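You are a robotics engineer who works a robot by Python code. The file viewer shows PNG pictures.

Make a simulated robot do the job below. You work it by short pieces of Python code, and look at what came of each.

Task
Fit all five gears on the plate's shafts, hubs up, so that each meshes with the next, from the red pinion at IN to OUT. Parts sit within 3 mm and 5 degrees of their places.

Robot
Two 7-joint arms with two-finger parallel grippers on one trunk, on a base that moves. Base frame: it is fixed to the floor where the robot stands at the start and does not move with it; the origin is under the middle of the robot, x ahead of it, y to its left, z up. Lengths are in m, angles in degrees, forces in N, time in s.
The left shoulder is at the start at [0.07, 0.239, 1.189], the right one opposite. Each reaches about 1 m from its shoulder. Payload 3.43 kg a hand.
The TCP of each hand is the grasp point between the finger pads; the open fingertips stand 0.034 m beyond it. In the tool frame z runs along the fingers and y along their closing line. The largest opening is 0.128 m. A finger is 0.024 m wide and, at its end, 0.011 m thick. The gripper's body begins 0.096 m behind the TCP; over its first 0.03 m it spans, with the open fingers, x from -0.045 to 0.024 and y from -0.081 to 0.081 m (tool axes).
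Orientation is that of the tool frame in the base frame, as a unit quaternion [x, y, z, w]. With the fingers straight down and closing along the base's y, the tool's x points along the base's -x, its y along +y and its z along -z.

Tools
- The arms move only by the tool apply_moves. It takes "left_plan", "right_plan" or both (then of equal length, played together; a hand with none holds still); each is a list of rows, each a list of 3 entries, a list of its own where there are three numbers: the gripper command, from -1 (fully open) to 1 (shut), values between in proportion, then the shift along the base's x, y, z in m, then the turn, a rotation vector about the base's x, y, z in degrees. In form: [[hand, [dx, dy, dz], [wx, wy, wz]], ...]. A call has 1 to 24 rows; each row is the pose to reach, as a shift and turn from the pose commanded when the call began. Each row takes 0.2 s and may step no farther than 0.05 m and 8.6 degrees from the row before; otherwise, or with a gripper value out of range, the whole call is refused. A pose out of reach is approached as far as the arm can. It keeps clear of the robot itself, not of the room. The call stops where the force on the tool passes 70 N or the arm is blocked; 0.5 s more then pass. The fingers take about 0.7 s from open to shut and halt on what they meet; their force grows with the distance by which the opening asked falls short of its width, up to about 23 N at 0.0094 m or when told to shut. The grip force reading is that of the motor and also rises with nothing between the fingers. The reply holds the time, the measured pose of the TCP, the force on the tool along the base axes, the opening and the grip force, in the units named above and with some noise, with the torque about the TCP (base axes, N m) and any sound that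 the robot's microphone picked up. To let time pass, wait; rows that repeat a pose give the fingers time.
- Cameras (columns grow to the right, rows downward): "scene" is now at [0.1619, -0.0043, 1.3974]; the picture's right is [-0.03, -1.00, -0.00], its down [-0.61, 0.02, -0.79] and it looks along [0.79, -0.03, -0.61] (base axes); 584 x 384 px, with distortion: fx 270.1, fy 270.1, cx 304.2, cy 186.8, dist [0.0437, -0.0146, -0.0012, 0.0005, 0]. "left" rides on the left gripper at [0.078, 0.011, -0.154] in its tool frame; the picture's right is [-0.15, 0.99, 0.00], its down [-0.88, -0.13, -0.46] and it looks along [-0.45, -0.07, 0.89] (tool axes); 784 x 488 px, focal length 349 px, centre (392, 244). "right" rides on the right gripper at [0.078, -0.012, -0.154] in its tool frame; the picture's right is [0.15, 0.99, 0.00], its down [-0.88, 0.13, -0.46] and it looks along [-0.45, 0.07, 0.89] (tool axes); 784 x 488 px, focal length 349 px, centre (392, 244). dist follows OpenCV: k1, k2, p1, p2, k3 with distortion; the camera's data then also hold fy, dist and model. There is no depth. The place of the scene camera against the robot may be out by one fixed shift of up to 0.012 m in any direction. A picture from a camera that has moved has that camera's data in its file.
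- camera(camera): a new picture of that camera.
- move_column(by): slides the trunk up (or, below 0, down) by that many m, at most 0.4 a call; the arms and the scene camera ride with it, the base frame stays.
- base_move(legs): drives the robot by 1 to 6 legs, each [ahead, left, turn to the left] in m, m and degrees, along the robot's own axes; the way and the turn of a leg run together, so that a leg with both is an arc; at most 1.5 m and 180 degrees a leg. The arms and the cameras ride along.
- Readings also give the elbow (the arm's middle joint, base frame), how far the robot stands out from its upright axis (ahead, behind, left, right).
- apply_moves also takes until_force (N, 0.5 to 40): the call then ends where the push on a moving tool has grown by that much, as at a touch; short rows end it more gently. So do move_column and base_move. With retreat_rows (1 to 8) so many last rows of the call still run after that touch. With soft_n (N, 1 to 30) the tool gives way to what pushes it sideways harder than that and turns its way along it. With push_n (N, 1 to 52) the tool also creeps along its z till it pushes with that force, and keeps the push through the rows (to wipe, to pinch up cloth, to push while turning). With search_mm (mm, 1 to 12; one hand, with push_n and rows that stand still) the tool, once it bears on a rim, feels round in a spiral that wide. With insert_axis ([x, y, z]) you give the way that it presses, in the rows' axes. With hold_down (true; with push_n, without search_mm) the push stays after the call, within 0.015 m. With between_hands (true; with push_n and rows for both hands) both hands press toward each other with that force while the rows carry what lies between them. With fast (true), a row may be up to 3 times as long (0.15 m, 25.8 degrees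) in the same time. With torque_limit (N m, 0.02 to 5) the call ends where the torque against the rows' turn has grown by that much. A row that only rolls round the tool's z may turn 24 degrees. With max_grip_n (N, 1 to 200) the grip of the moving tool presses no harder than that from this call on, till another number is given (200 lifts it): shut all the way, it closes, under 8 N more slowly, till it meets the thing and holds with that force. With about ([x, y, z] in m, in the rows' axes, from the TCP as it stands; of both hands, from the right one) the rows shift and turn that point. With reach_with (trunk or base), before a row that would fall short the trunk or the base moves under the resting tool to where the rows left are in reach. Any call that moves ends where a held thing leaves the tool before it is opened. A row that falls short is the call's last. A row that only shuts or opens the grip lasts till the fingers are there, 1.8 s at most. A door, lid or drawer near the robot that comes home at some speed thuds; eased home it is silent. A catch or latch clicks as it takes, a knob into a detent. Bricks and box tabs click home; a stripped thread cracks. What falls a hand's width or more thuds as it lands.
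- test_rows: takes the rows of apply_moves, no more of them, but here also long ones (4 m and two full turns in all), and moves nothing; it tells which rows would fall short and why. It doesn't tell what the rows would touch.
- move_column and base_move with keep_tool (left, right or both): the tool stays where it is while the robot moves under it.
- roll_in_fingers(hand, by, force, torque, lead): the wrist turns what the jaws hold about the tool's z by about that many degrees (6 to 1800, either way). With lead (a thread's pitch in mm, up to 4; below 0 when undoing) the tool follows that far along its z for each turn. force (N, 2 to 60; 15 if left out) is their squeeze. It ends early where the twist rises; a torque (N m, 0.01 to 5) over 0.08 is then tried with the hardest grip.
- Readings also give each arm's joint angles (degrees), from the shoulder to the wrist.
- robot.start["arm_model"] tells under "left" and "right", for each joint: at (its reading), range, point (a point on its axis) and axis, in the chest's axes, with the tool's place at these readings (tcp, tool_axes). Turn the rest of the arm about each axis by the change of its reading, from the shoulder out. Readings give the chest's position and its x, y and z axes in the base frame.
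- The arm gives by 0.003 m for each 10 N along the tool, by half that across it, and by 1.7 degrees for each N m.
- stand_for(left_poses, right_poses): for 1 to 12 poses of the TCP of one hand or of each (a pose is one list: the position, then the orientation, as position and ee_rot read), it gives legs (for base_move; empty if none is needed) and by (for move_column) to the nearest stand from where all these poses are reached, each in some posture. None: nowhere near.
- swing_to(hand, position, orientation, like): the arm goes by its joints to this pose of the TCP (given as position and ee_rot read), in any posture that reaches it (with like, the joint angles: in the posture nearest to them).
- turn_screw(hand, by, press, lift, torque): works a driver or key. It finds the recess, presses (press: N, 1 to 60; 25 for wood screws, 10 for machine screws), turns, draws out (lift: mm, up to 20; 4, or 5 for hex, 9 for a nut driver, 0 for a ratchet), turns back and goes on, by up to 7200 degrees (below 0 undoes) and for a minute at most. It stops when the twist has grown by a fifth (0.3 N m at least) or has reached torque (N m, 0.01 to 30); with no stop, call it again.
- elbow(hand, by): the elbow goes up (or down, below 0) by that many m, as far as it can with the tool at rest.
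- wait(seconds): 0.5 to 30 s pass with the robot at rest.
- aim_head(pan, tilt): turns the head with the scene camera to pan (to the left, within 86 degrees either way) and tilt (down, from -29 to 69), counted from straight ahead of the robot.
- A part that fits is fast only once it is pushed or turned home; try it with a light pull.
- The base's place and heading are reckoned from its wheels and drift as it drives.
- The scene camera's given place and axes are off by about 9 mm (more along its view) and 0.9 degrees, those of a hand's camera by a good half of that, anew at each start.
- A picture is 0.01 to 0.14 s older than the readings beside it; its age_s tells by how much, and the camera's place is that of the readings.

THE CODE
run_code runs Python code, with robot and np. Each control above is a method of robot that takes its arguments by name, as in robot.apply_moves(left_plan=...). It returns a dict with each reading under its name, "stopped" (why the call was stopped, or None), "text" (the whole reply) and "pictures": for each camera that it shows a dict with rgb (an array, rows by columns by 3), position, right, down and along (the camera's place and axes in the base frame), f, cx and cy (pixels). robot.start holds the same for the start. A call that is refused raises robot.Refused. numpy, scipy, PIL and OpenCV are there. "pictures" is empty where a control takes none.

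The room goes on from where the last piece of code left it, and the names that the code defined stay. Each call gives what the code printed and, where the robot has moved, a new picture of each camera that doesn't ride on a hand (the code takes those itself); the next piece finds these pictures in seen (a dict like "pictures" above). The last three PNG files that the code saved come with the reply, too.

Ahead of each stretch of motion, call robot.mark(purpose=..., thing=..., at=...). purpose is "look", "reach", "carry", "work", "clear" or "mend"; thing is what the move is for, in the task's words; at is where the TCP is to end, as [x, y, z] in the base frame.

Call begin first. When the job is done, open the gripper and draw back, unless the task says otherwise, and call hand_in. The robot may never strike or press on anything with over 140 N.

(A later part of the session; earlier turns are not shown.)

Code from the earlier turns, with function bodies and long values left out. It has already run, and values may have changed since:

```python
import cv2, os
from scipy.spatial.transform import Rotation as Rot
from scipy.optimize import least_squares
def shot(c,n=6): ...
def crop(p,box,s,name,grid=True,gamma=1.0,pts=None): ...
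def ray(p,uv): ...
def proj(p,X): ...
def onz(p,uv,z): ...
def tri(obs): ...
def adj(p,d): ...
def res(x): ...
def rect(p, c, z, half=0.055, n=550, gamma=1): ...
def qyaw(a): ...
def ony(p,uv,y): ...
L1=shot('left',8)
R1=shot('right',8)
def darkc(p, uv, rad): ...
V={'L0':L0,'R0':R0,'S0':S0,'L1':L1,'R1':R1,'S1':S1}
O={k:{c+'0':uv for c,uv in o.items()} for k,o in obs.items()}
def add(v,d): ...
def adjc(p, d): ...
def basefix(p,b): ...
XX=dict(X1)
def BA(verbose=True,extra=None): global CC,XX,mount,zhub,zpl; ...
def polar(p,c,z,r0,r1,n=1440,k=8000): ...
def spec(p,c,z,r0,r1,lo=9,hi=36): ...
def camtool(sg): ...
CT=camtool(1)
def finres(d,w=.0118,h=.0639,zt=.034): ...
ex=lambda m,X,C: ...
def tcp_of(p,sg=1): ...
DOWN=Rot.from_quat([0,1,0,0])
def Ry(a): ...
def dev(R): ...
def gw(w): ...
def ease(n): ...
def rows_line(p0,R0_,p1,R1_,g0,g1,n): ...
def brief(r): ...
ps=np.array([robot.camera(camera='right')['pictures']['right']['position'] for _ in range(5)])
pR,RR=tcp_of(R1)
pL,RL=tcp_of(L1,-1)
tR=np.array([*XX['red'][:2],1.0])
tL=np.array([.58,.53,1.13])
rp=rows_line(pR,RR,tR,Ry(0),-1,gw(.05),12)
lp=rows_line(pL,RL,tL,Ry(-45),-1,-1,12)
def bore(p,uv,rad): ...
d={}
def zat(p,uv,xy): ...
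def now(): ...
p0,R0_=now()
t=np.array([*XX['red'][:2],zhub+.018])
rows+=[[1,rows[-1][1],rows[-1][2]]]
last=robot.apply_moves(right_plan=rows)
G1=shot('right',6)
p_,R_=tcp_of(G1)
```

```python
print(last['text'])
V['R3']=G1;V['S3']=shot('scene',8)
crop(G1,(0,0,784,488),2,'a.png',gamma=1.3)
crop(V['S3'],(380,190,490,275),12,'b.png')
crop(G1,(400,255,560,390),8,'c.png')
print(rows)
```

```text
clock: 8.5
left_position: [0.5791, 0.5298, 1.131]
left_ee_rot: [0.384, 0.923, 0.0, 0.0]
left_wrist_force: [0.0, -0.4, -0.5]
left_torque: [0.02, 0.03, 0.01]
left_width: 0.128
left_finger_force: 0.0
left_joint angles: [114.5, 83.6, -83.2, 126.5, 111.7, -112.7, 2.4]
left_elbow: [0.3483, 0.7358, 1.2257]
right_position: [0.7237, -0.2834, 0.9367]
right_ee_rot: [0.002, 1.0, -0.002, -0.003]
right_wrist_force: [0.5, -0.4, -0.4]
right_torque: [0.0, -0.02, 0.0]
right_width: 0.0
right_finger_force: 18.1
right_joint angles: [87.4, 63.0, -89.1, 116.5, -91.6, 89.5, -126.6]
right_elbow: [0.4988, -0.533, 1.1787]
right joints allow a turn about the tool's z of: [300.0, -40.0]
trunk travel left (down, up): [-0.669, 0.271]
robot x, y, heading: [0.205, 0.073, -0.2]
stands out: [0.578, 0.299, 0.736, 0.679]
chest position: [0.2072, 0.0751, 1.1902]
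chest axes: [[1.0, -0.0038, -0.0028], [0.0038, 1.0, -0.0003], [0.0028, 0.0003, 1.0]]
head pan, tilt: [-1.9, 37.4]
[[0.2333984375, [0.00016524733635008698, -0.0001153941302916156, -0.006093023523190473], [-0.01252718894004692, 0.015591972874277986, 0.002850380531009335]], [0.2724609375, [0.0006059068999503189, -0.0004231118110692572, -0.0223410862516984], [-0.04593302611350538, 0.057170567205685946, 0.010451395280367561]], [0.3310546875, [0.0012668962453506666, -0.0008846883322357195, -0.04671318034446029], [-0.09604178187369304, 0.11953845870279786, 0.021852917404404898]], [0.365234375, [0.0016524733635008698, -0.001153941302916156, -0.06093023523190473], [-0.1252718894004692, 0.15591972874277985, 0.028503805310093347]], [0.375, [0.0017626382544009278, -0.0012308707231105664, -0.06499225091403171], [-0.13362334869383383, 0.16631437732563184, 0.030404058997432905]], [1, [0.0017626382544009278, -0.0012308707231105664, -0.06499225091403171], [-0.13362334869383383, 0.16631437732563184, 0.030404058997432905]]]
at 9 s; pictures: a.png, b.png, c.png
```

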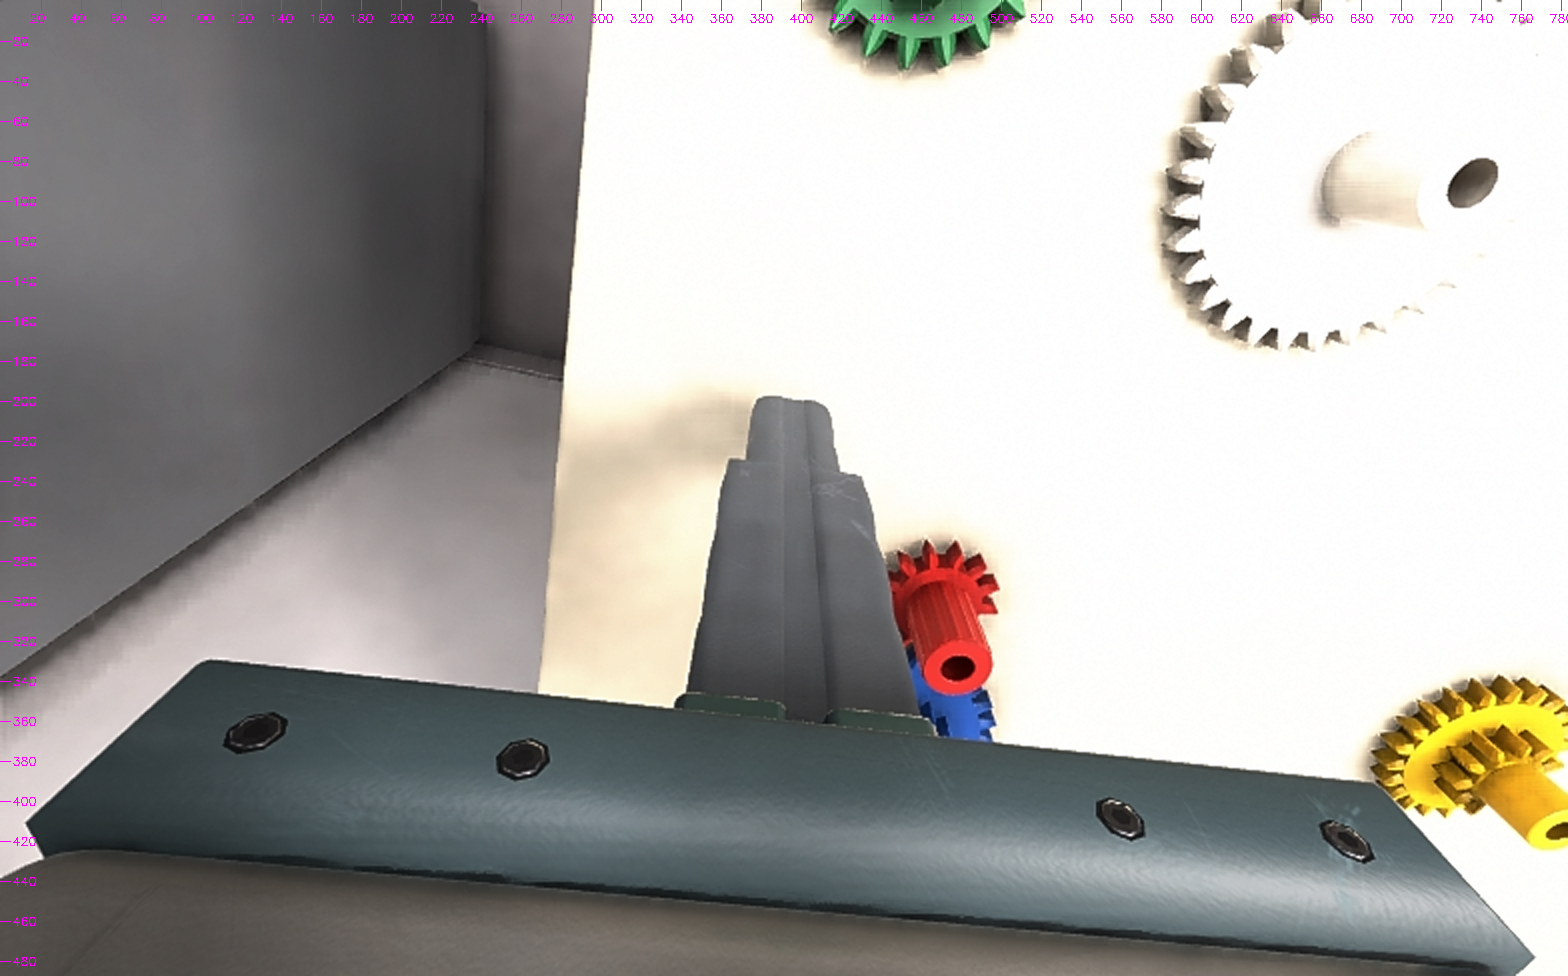

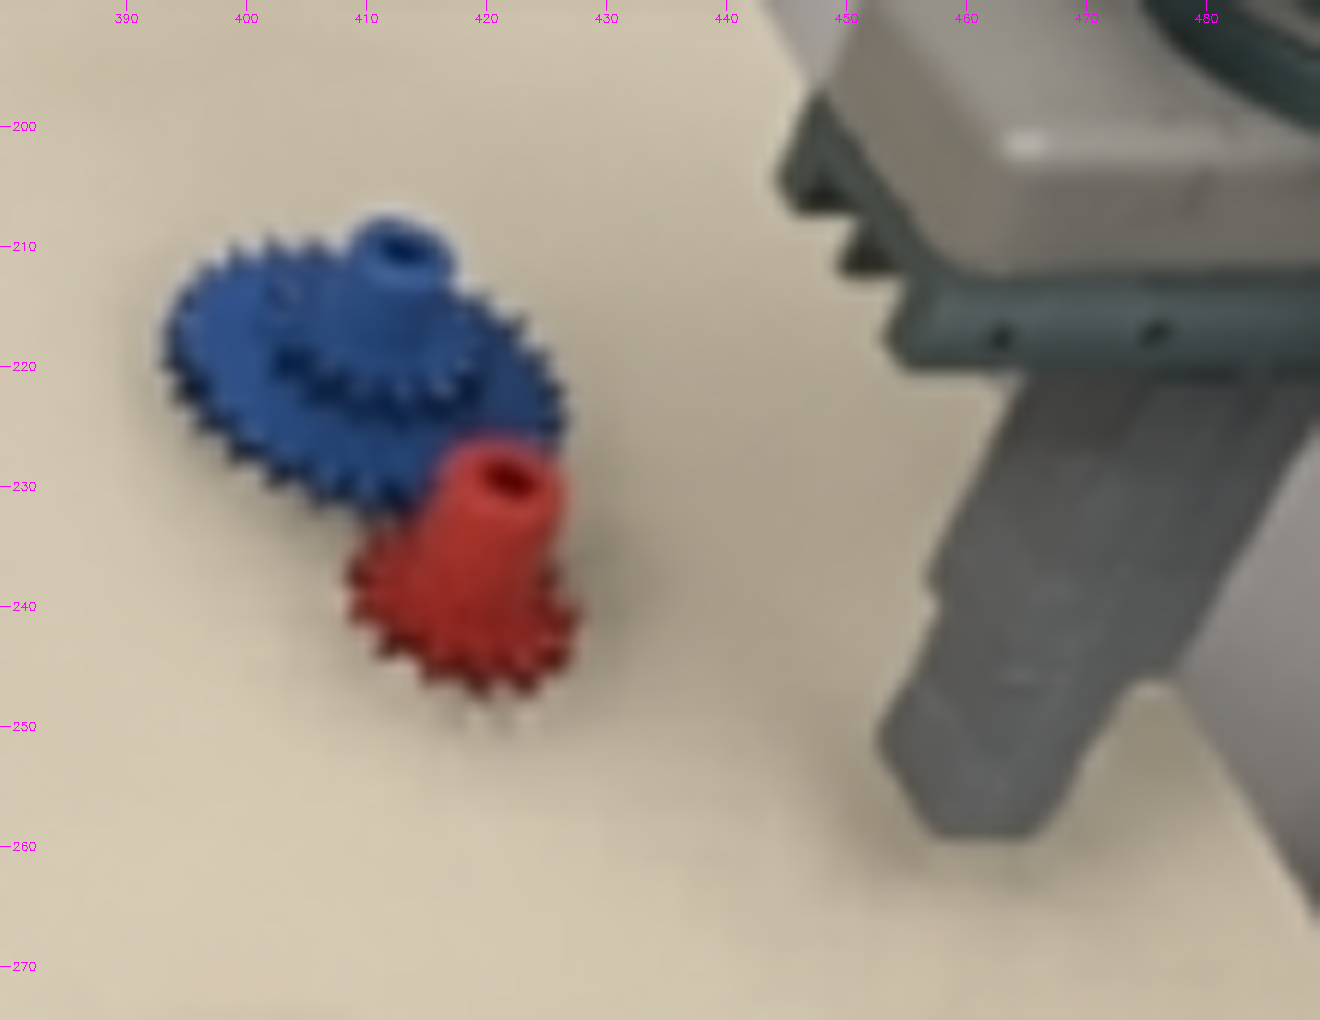

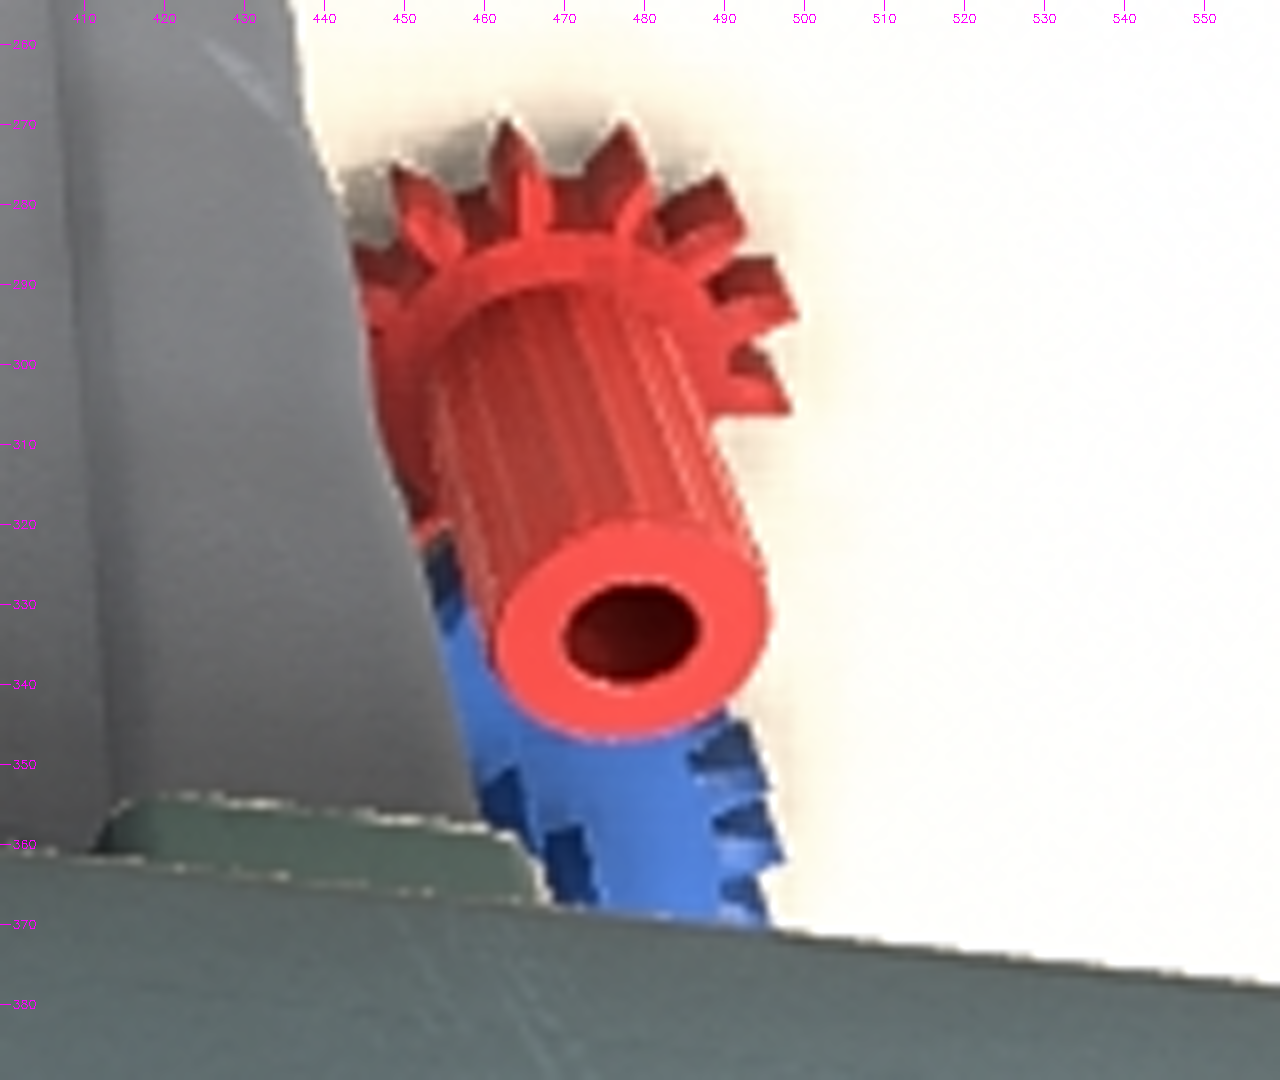

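```python
def cam(p,c='R'):
    q=adjc(p,mount[c]);q['cx']=q['cx']-.5;q['cy']=q['cy']-.5;return q
uv,e=bore(G1,(478.4,333.8),7);print(uv,e)
add('R3',dict(white=bore(G1,(736,91),12)[0]))
red2=onz(cam(G1),uv,zhub);print(red2,onz(cam(V['S3'],'S'),(421.7,229.5),zhub),onz(cam(G1),O['white']['R3'],zhub),XX['white'])
from scipy.interpolate import PchipInterpolator
def rows_path(p0,R0_,way,R1_,g0,g1,vmax=.04,gspan=(0,1),rspan=(0,1),n=None):
    W=np.vstack([p0,*way]);d=np.r_[0,np.cumsum(np.linalg.norm(np.diff(W,axis=0),axis=1))]
    f=PchipInterpolator(d/d[-1],W);u=np.linspace(0,1,400);Q=f(u);s=np.r_[0,np.cumsum(np.linalg.norm(np.diff(Q,axis=0),axis=1))]
    w=(R1_*R0_.inv()).as_rotvec(degrees=True)
    if n is None:
        n=3
        while np.diff(np.r_[0,ease(n)]).max()*s[-1]>vmax or np.diff(np.r_[0,ease(n)]).max()*np.linalg.norm(w)/(rspan[1]-rspan[0])>8: n+=1
    out=[]
    for e in np.minimum(ease(n),1):
        a=np.clip((e-gspan[0])/(gspan[1]-gspan[0]),0,1);b=np.clip((e-rspan[0])/(rspan[1]-rspan[0]),0,1)
        out.append([float(g0+(g1-g0)*a),(f(np.interp(e*s[-1],s,u))-p0).tolist(),(w*b).tolist()])
    return out
p0,R0_=now()
t=np.array([*red2[:2],zhub+.013])
way=[p0+[.015,.012,.026],[t[0]-.02,t[1]-.003,zhub+.048],[t[0]-.001,t[1],zhub+.034],t]
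rows=rows_path(p0,R0_,way,Ry(0),1,gw(.046),vmax=.022,gspan=(0,.45))
print(np.array([r[1] for r in rows])+p0)
robot.mark(purpose='mend',thing='red pinion',at=t.tolist())
last=robot.apply_moves(right_plan=rows);brief(last)
G=shot('right',4);p_,R_=tcp_of(G);print(t,p_,dev(R_))
crop(G,(320,150,470,290),7,'a.png',gamma=1.3,pts=proj(cam(G),np.array([p_+R_.apply([0,0,z]) for z in [.013,.034]])))
```

```text
(478.43, 333.7) [12.3 17.1]
[ 0.7871 -0.22    0.9181] [ 0.787  -0.2206  0.9181] [ 0.6361 -0.1437  0.9181] [ 0.6357 -0.1451  0.9181]
[[ 0.7268 -0.2817  0.9409]
 [ 0.7319 -0.2782  0.9525]
 [ 0.743  -0.2663  0.9632]
 [ 0.7513 -0.2475  0.965 ]
 [ 0.7603 -0.229   0.9659]
 [ 0.7773 -0.221   0.9619]
 [ 0.7867 -0.22    0.9459]
 [ 0.7871 -0.22    0.9344]
 [ 0.7871 -0.22    0.9311]]
{'stopped': None, 'clock': 10.9, 'right_position': [0.7872, -0.2213, 0.9319], 'right_wrist_force': [0.1, 0.3, -0.1], 'right_torque': [-0.01, -0.01, 0.0], 'right_width': 0.0449, 'right_finger_force': 0.2, 'right_joint angles': [86.6, 51.1, -89.0, 106.8, -92.8, 89.1, -124.4], 'right_elbow': [0.5652, -0.4809, 1.1761], 'chest position': [0.2077, 0.0753, 1.1924]} [-0.3438  0.     -0.1146]
[ 0.7871 -0.22    0.9311] [ 0.7882 -0.2221  0.9302] [-0.2645 -0.0526 -0.0104]
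at 11 s; pictures: scene, a.png
```

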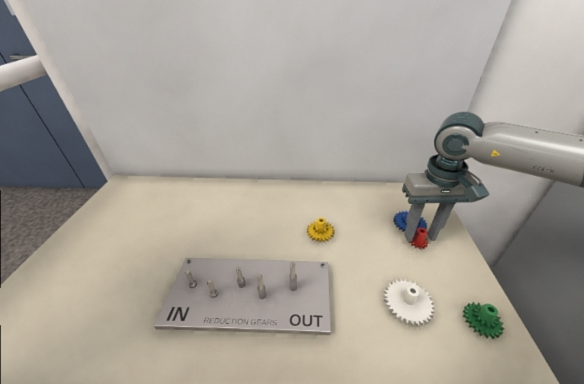

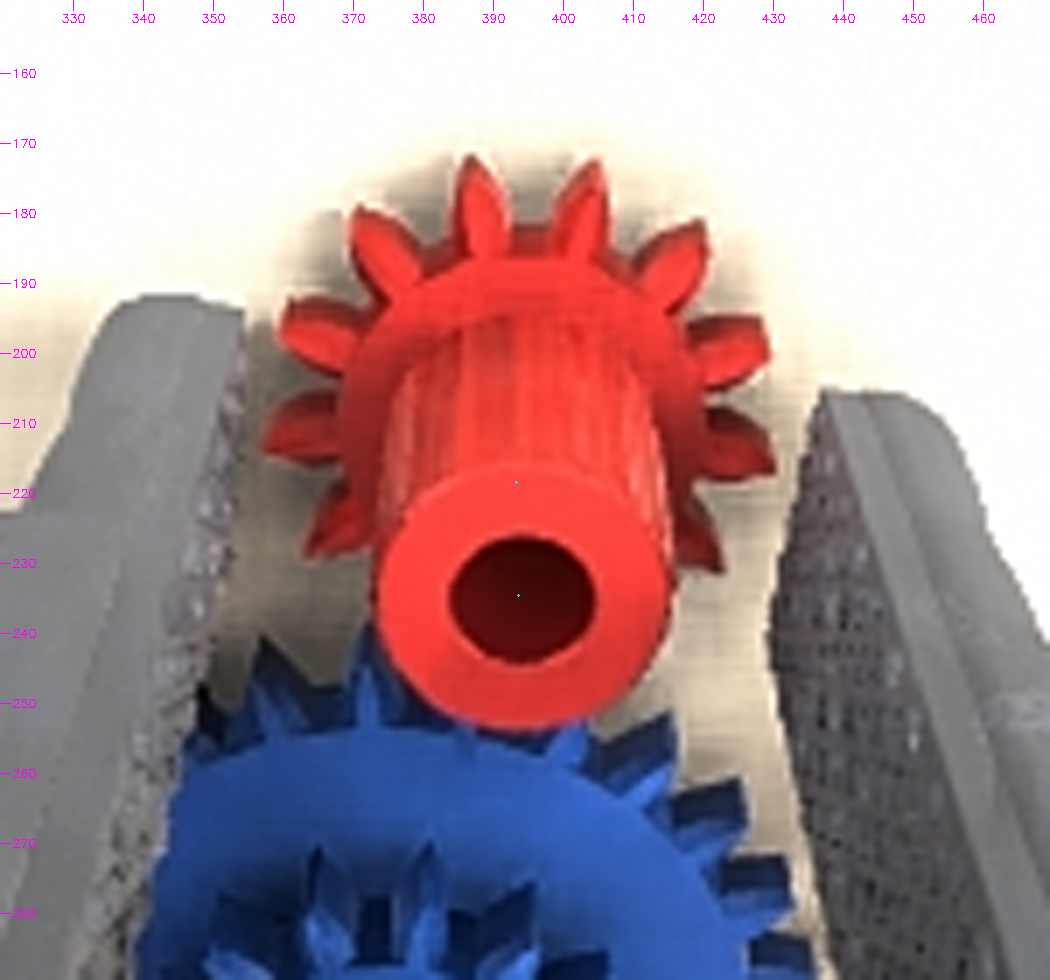

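```python
robot.mark(purpose='mend',thing='red pinion',at=t.tolist())
Z=[0,0,0]
last=robot.apply_moves(right_plan=[[1,Z,Z]],max_grip_n=7);brief(last)
G=shot('right',4);p_,R_=tcp_of(G);print(t,p_,dev(R_))
crop(G,(320,150,470,290),7,'a.png',gamma=1.3,pts=proj(cam(G),np.array([p_+R_.apply([0,0,z]) for z in [.013,.034]])))
print(bore(G,(394,235),10))
```

```text
{'stopped': None, 'clock': 13.0, 'right_position': [0.7867, -0.2212, 0.9314], 'right_wrist_force': [0.2, 0.6, 0.1], 'right_torque': [0.03, -0.03, 0.0], 'right_width': 0.0207, 'right_finger_force': 6.0, 'right_joint angles': [86.5, 51.2, -88.9, 107.1, -93.0, 89.0, -124.3], 'right_elbow': [0.5643, -0.4803, 1.1714], 'chest position': [0.2078, 0.0753, 1.1924]} [-0.1146 -0.2292  0.1146]
[ 0.7871 -0.22    0.9311] [ 0.7869 -0.2217  0.9298] [-0.1364 -0.2197  0.1097]
((393.54, 235.92), array([18.4, 20.9]))
at 13 s; pictures: scene, a.png
```

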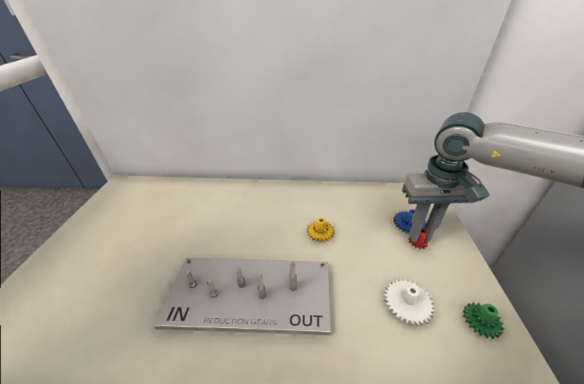

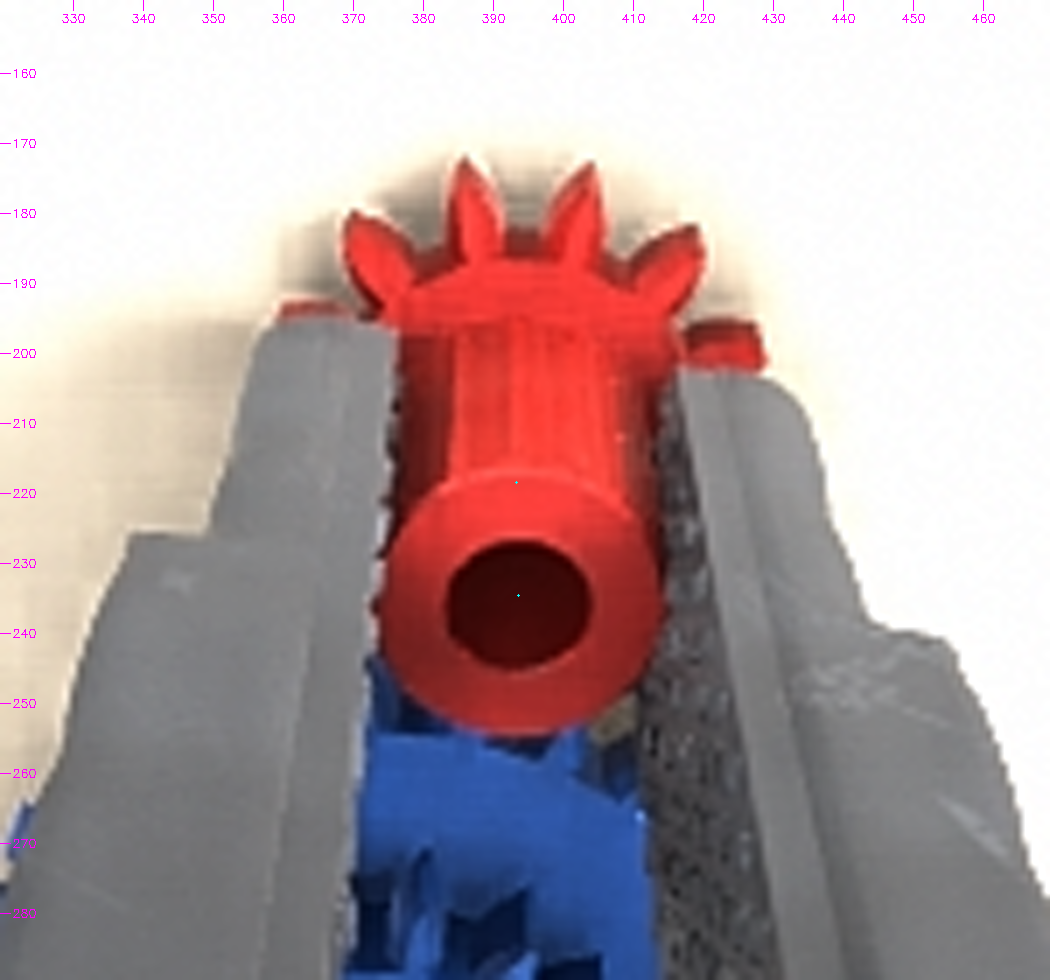

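```python
cp=t.copy()+[0,-.001,0];cR=Ry(0)   # commanded pose, tracked from here on
def go(way,R1_=None,g0=1,g1=1,kw={},**k):
    global cp,cR,last
    R1_=cR if R1_ is None else R1_
    rows=rows_path(cp,cR,way,R1_,g0,g1,**k)
    tt=robot.test_rows(right_plan=rows)['text']
    assert 'every row is in reach' in tt,tt
    last=robot.apply_moves(right_plan=rows,**kw);brief(last)
    cp=np.array(way[-1],float);cR=R1_
    print('cmd',cp,len(rows))
s=XX['s1']
t=np.array([s[0]+.012,s[1]-.022,1.025])
robot.mark(purpose='carry',thing='red pinion',at=[float(s[0]),float(s[1]),.949])
go([cp+[-.001,0,.03],[.77,-.17,1.02],[.73,.05,1.055],[.70,.20,1.045],t],vmax=.048)
V['R4']=shot('right',6);V['L4']=shot('left',4);p_,R_=tcp_of(V['R4']);print(p_,dev(R_))
pk=[k for k in XX if k[0] in 'sp']
crop(V['R4'],(0,0,784,488),2,'a.png',gamma=1.3,pts=proj(cam(V['R4']),np.array([XX[k] for k in pk])))
print({k:proj(cam(V['R4']),XX[k])[0].round(1).tolist() for k in pk})
print(bore(V['R4'],(394,235),10))
```

```text
{'stopped': None, 'clock': 16.9, 'right_position': [0.6916, 0.2674, 1.025], 'right_wrist_force': [-0.2, -0.5, -0.5], 'right_torque': [0.02, -0.02, 0.0], 'right_width': 0.0207, 'right_finger_force': 6.1, 'right_joint angles': [97.9, -8.3, -87.4, 87.2, -82.4, 91.8, -84.4], 'right_elbow': [0.6852, -0.0726, 1.2475], 'chest position': [0.2078, 0.0765, 1.1888]} [-0.1146  0.     -0.1146]
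cmd [0.6916 0.2655 1.025 ] 15
[0.6929 0.2666 1.0238] [-0.0949 -0.1058 -0.0253]
{'s1': [425.4, 172.1], 's2': [361.7, 128.0], 's3': [276.6, 149.0], 's4': [192.6, 97.3], 's5': [71.1, 111.2], 'pNI': [506.0, 57.6], 'pNO': [23.3, -67.2], 'pFO': [71.1, 163.7], 'pFI': [446.6, 238.9], 'scO': [82.0, 154.6], 'scI': [437.6, 227.2], 'pO': [135.2, -6.4], 'pIt': [462.4, 102.2], 'pIb': [473.0, 64.6]}
((393.63, 235.97), array([18.5, 20.4]))
at 17 s; pictures: scene, a.png
```

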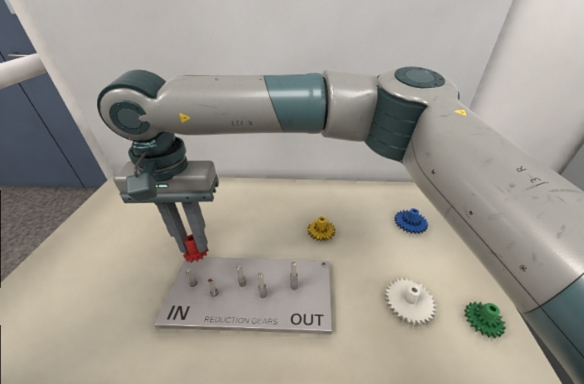

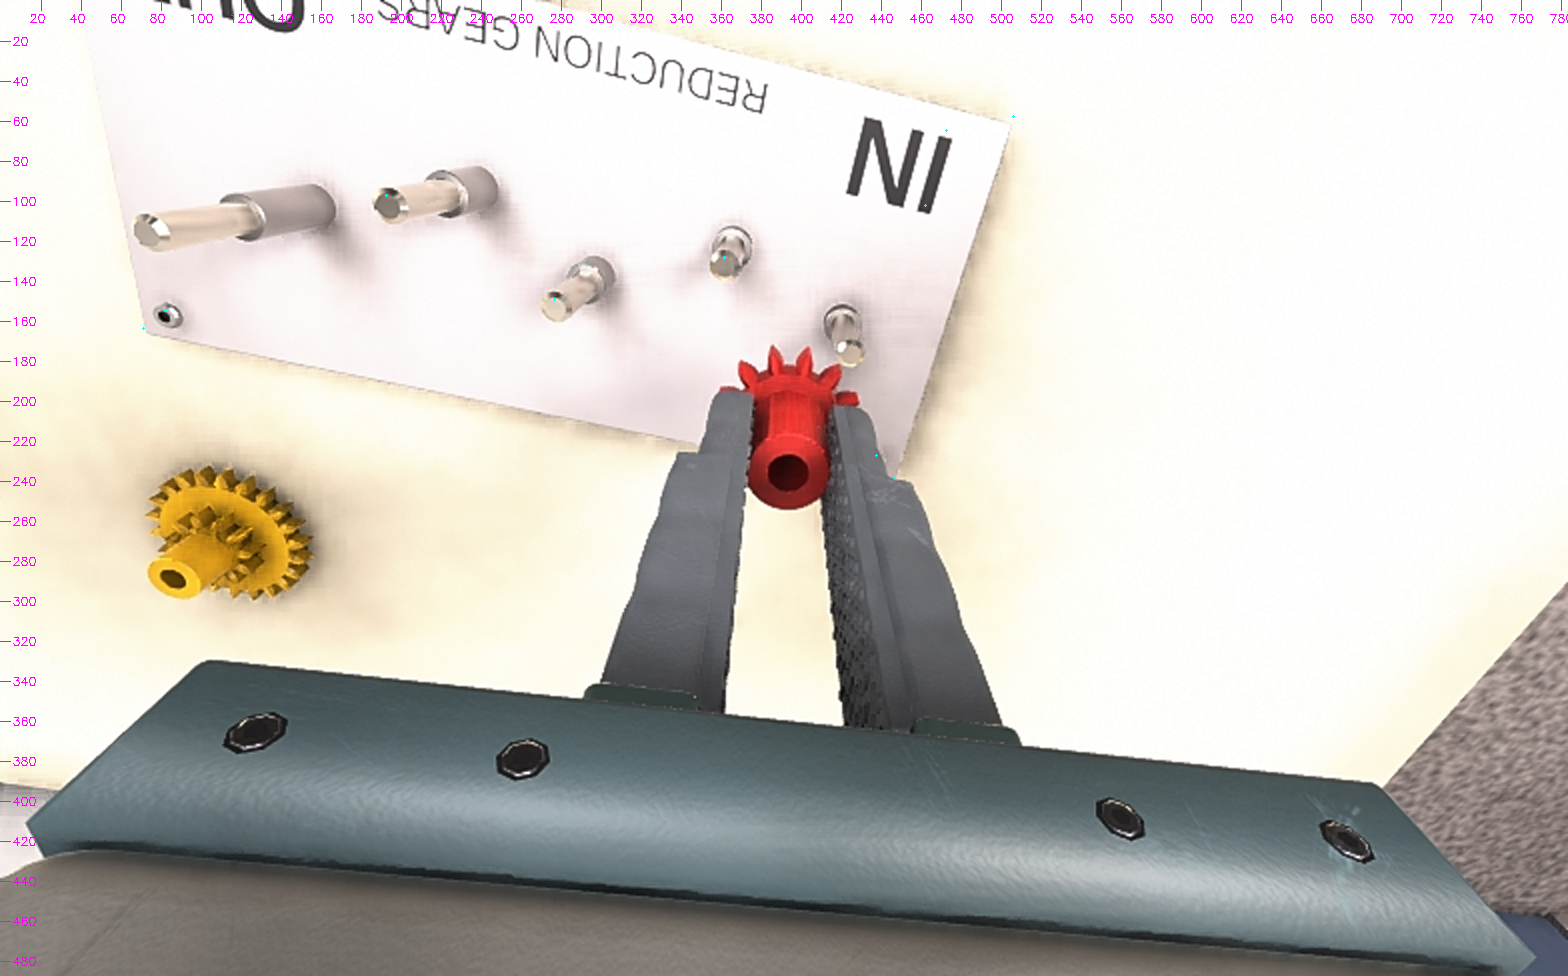

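```python
crop(V['R4'],(55,70,255,175),8,'a.png',gamma=1.6)
crop(V['R4'],(260,100,445,195),8,'b.png',gamma=1.6)
crop(V['R4'],(410,45,520,120),8,'c.png',gamma=2.5)
print(bore(V['R4'],(86,289),6))
```

```text
((86.17, 289.06), array([ 8.2, 13.6]))
at 17 s; pictures: a.png, b.png, c.png
```

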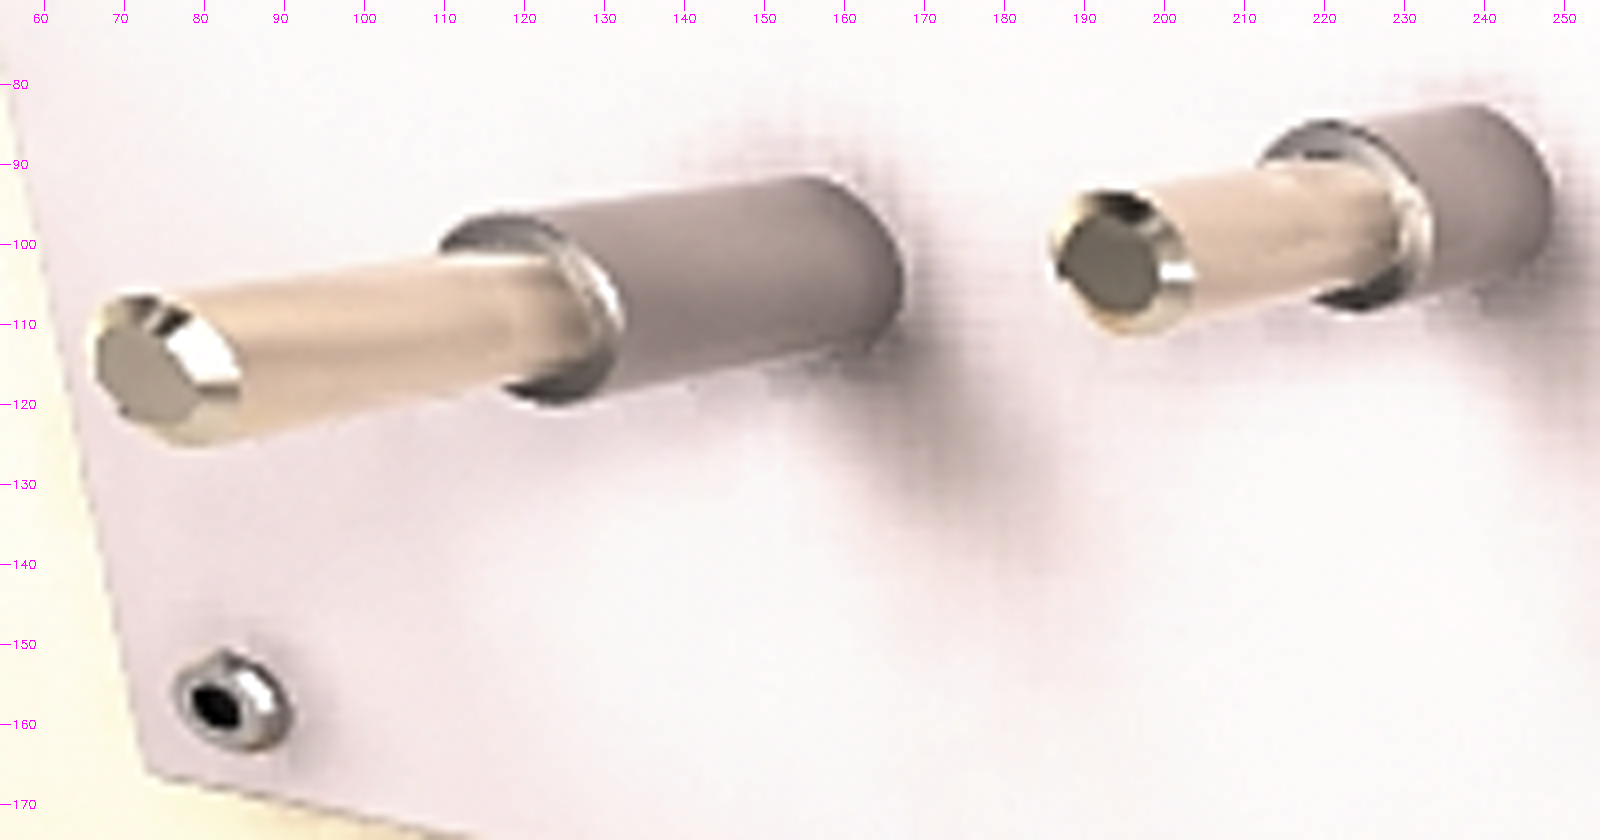

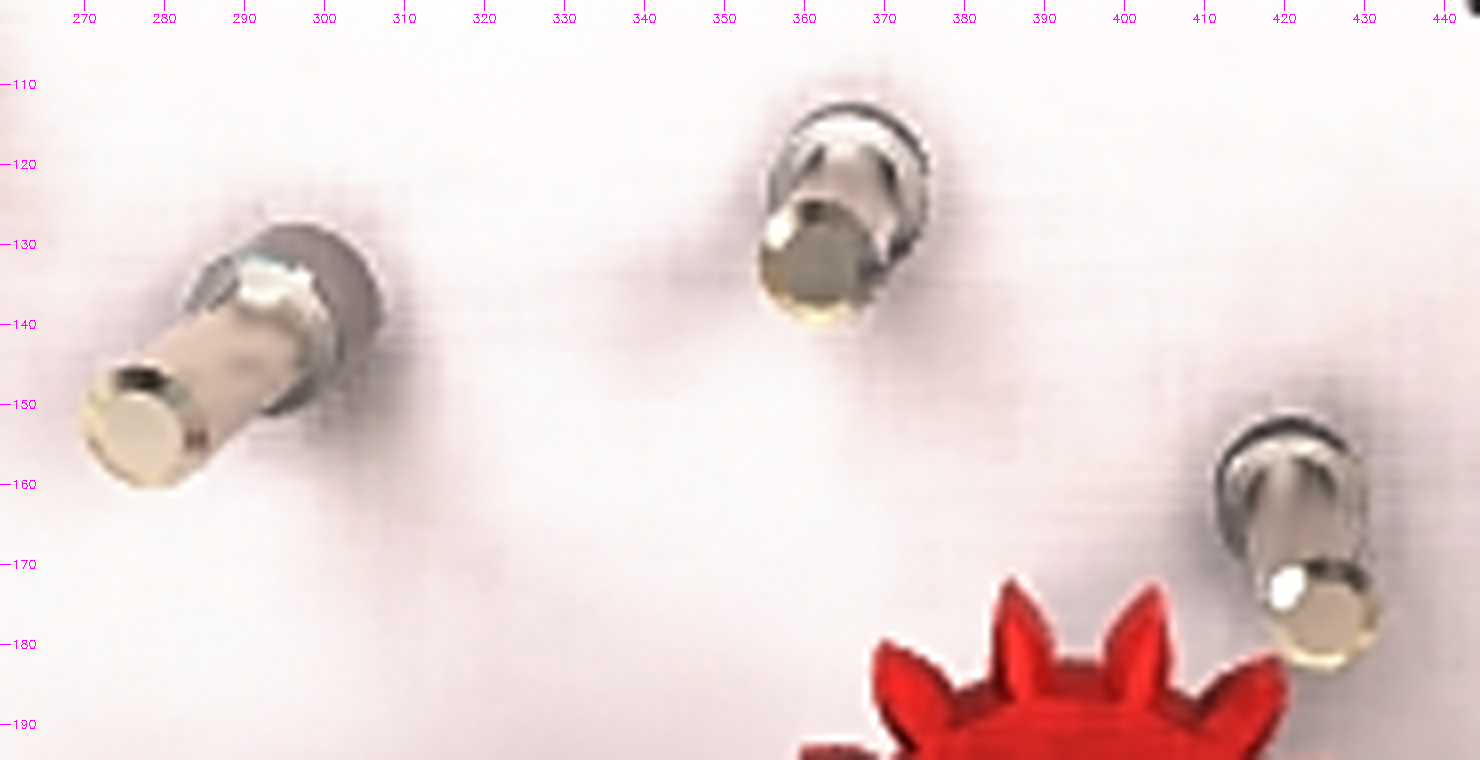

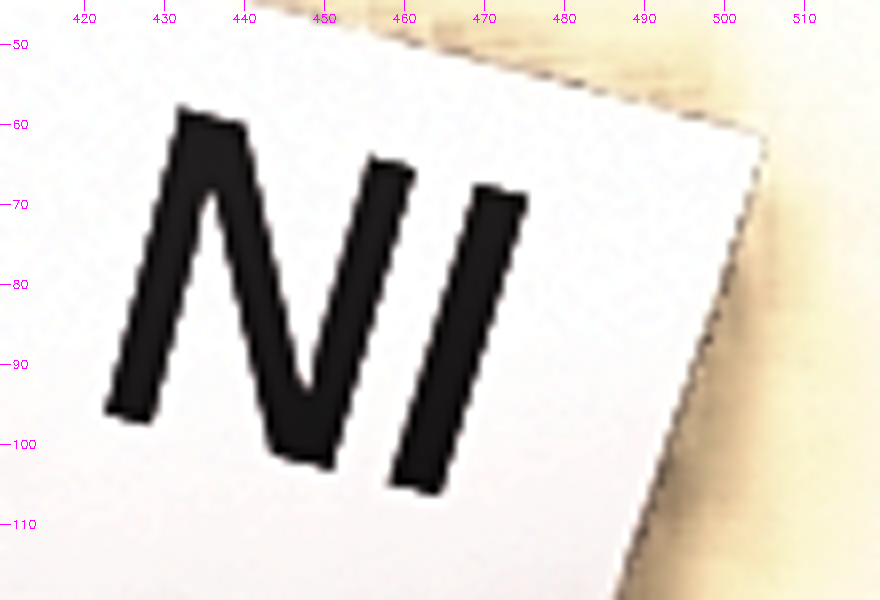

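```python
add('R4',dict(s5=(72.6,116.0),s4=(193.4,102.6),s3=(277.0,153.6),s2=(361.5,132.5),s1=(425.3,176.9),pFO=(72.8,166.3),scO=(82.8,157.4),pNI=(505.6,61),pIb=(472.1,68),pIt=(461.2,105.7),yellow=(86.17,289.06)))
for v in ['L4','S3']:
    if v in V: globals()[v]=V.pop(v)
import inspect
def BA(verbose=True,extra=None):
    global XX,CC,mount,zpl,zhub
    ks=[k for k in O];vs=list(V);nv=len(vs)
    def un(x):
        m=dict(zip('LRS',x[:18].reshape(3,6)));b=x[18:21];e=x[23:23+6*nv].reshape(-1,6);X=dict(zip(ks,x[23+6*nv:].reshape(-1,3)))
        C={}
        for v,ev in zip(vs,e):
            q=adjc(V[v],m[v[0]]+ev)
            q['cx']=q['cx']-.5;q['cy']=q['cy']-.5
            C[v]=basefix(q,b) if v[1:]=='0' else q
        return m,b,e,X,C
    def res(x):
        m,b,e,X,C=un(x);r=[]
        for v in vs:
            kk=[k for k in ks if v in O[k]]
            if kk:r+=list(((proj(C[v],np.array([X[k] for k in kk]))-np.array([O[k][v] for k in kk]))/.35).ravel())
        for k in ks:
            if k[0]=='p': r.append((X[k][2]-x[21])/.0002)
            if k in['red','green','blue','yellow','white']: r.append((X[k][2]-x[22])/.0003)
        for c,s in zip('LRS',[.55,.55,1.3]): r+=list(m[c][:3]/(.0052*s))+list(m[c][3:]/np.radians(.52*s))
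        r+=list(b/[.004,.004,.005]);r+=list((e/np.array([.0008]*3+[.002]*3)).ravel())
        if extra: r+=list(extra(m,X,C))
        return np.array(r)
    x=np.r_[np.zeros(21),.89,.918,np.zeros(6*nv),np.ravel([XX[k] for k in ks])]
    so=least_squares(res,x,x_scale=.001,loss='soft_l1',f_scale=2);m,b,e,XX,CC=un(so.x);mount=m;zpl,zhub=so.x[21:23]
    sd=np.sqrt(np.diag(np.linalg.inv(so.jac.T@so.jac)))
    if verbose:
        print('cost',so.cost,len(so.fun)-len(x),m,b,zpl,zhub,'sdR',sd[6:12]);print(dict(zip(vs,e)))
        for k,s in zip(ks,sd[23+6*nv:].reshape(-1,3)):print(k,XX[k],s,{v:tuple(np.round(proj(CC[v],XX[k])[0]-uv,1).tolist()) for v,uv in O[k].items() if np.abs(proj(CC[v],XX[k])[0]-uv).max()>.6})
        print([np.linalg.norm((XX[f's{i}']-XX[f's{i+1}'])[:2]) for i in range(1,5)])
BA(extra=ex)
def M_(c): return np.stack([c['right'],c['down'],c['along']],1)
def tool_from(c):
    ct=adjc(CT,mount['R']);Rt=M_(c)@M_(ct).T
    return c['position']-Rt@ct['position'],Rot.from_matrix(Rt)
pt,Rt=tool_from(CC['R4']);print('tool',pt,dev(Rt),'cmd',cp)
CTc=adjc(CT,mount['R'])
print('s1 in tool',Rt.inv().apply(XX['s1']-pt))
for z in [.011,.012,.013]:print(onz(CTc,(393.6,235.95),z),[np.linalg.norm(onz(CTc,uv,z+.042)[:2]-onz(CTc,(393.6,235.95),z)[:2]) for uv in [(385.8,171.8),(403.8,172.5)]])
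```

```text
cost 55.745495902601256 191 {'L': array([ 0.0027, -0.0024, -0.0024, -0.0032, -0.0042,  0.0034]), 'R': array([-0.0009, -0.0026,  0.0052, -0.008 , -0.001 ,  0.0013]), 'S': array([-0.0031,  0.0122, -0.0015, -0.0049,  0.0013, -0.0031])} [-0.0039 -0.0006  0.0002] 0.89005320676603 0.9187096094290454 sdR [0.0003 0.0003 0.0004 0.0016 0.0013 0.0013]
{'L0': array([ 0.    ,  0.0001, -0.0006, -0.001 , -0.0013, -0.0004]), 'R0': array([-0.0001,  0.0002, -0.0003, -0.001 ,  0.0002, -0.0003]), 'S0': array([-0.    , -0.0001, -0.0002,  0.0001,  0.0002,  0.0003]), 'L1': array([-0.0005, -0.0004,  0.0003,  0.0006, -0.0019,  0.0017]), 'R1': array([ 0.0001, -0.0002,  0.0003,  0.0005,  0.0006,  0.0006]), 'S1': array([-0.    ,  0.0003,  0.0002, -0.0003, -0.0002, -0.0004]), 'R2': array([ 0.0003,  0.0009,  0.    , -0.0011,  0.0006,  0.0002]), 'L2': array([ 0.0008,  0.0001,  0.0001, -0.0001,  0.0028, -0.0007]), 'R3': array([-0.0002, -0.0001,  0.0002,  0.    , -0.0004, -0.0002]), 'R4': array([ 0.    , -0.0009, -0.0003, -0.0005, -0.0011, -0.0008])}
green [ 0.598  -0.2697  0.9188] [0.0007 0.0006 0.0009] {}
white [ 0.6366 -0.1449  0.9187] [0.0006 0.0005 0.0008] {}
red [ 0.7248 -0.2839  0.9187] [0.0007 0.0006 0.0009] {}
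yellow [0.8295 0.0126 0.9185] [0.0007 0.0006 0.0008] {}
s1 [0.6819 0.2874 0.9322] [0.0008 0.0008 0.0009] {}
s2 [0.6586 0.24   0.9322] [0.0007 0.0007 0.0009] {'R0': (-0.1, 0.7)}
s3 [0.6775 0.1877 0.9441] [0.0007 0.0006 0.0008] {}
s4 [0.6516 0.1436 0.9558] [0.0006 0.0006 0.0008] {}
s5 [0.6665 0.0824 0.9678] [0.0006 0.0006 0.0008] {}
pNI [0.6025 0.3342 0.89  ] [0.0008 0.0009 0.0009] {}
pNO [0.5796 0.0163 0.89  ] [0.0006 0.0007 0.0009] {'L0': (-0.8, 0.5)}
pFO [0.7277 0.0058 0.8899] [0.0007 0.0006 0.0008] {}
pFI [0.7508 0.3235 0.89  ] [0.0009 0.0009 0.0009] {}
scO [0.7181 0.0177 0.8917] [0.0007 0.0006 0.0009] {}
scI [0.7401 0.3129 0.891 ] [0.0009 0.0009 0.001 ] {}
pO [0.602  0.0795 0.8902] [0.0007 0.0007 0.0009] {'S0': (-0.6, 0.2)}
pIt [0.6362 0.3101 0.8902] [0.0008 0.0008 0.0009] {}
pIb [0.6104 0.3117 0.8901] [0.0008 0.0008 0.0009] {}
blue [ 0.8527 -0.2244  0.9188] [0.0008 0.0006 0.0008] {}
[np.float64(0.05282344227444961), np.float64(0.05558261508090107), np.float64(0.05116073773576279), np.float64(0.06292772885313377)]
tool [0.6921 0.2664 1.0237] [-0.1642 -0.1431 -0.0135] cmd [0.6916 0.2655 1.025 ]
s1 in tool [0.0104 0.0213 0.0915]
[0.0002 0.     0.011 ] [np.float64(0.02171611266835654), np.float64(0.021730370328699667)]
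[-0.0003  0.0001  0.012 ] [np.float64(0.02192524037693376), np.float64(0.021936876738179907)]
[-0.0008  0.0002  0.013 ] [np.float64(0.02213438543434348), np.float64(0.022143424646671826)]
at 17 s; pictures: none, as the robot has not moved
```

```python
off=cp-pt
t=XX['s1']+[0,0,.004+.0535]+off
go([t+[.001,-.002,.012],t],vmax=.02)
H=shot('right',4)
# anchors on the plate's print
anch=[]
for uv in [(440,82),(462,87),(372,48),(345,42),(315,34),(280,26),(245,18),(215,12)]: anch.append((CC['R4'],onz(CC['R4'],uv,zpl),.016 if uv[0]>400 else .008))
anch.append((CC['R4'],XX['scO'],.006))
def gray(a): return cv2.GaussianBlur(a.astype(np.float32).mean(2),(0,0),1.5)
def locate(p,verbose=True,more=[]):
    c0=cam(p);c=c0
    for it in range(2):
        ob=list(more)
        for ref,X,h in anch:
            u=proj(c,np.array([X+[a*h,b*h,0] for a in(-1,1) for b in(-1,1)]))
            if u.min()<0 or u[:,0].max()>783 or u[:,1].max()>340: continue
            T=gray(rect(ref,X,X[2],h,int(round(h*1e4))));I=gray(rect(c,X,X[2],h+.005,int(round(h*1e4))+50))
            m=cv2.matchTemplate(I,T,cv2.TM_CCOEFF_NORMED);j,i=np.unravel_index(m.argmax(),m.shape)
            if m.max()<.8 or min(i,j)<1 or max(i,j)>49: continue
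            sub=lambda a,b,c_:.5*(a-c_)/(a-2*b+c_)
            di=i+sub(*m[j,i-1:i+2])-25;dj=j+sub(*m[j-1:j+2,i])-25
            ob.append((X,proj(c,X+[-dj*2e-4,-di*2e-4,0])[0]))
        A=np.array([o[0] for o in ob]);U=np.array([o[1] for o in ob])
        so=least_squares(lambda d:np.r_[((proj(adjc(c0,d),A)-U)/.3).ravel(),d[:3]/.001,d[3:]/.002],np.zeros(6),x_scale=.001,loss='soft_l1',f_scale=2)
        c=adjc(c0,so.x)
    if verbose:print('n',len(ob),'corr',so.x,'res',np.abs(proj(c,A)-U).max(1).round(2))
    return c
c=locate(H);pt,Rt=tool_from(c);print(pt,dev(Rt),tcp_of(H)[0])
print('s1 - bore bottom',XX['s1']-(pt+Rt.apply([0,0,.0535])))
crop(c,(20,0,560,280),3,'a.png',gamma=1.5,pts=proj(c,np.array([XX[k] for k in pk])))
Lh=shot('left',4);crop(Lh,(280,260,420,370),8,'b.png')
```

```text
{'stopped': None, 'clock': 18.1, 'right_position': [0.681, 0.2868, 0.9916], 'right_wrist_force': [-0.5, -0.3, -0.4], 'right_torque': [0.01, 0.0, -0.03], 'right_width': 0.0207, 'right_finger_force': 6.0, 'right_joint angles': [95.5, -11.0, -89.6, 86.3, -84.7, 89.7, -82.8], 'right_elbow': [0.6867, -0.0542, 1.228], 'chest position': [0.2079, 0.0765, 1.1889]} [-0.1146  0.     -0.1146]
cmd [0.6814 0.2865 0.991 ] 4
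n 8 corr [-0.0005 -0.0001  0.0006 -0.0004 -0.0008  0.0001] res [0.07 0.08 0.03 0.03 0.04 0.01 0.08 0.04]
[0.6811 0.2856 0.9908] [-0.1475 -0.066  -0.0477] [0.6807 0.2862 0.9913]
s1 - bore bottom [ 0.0008  0.0019 -0.0051]
at 18 s; pictures: scene, a.png, b.png
```

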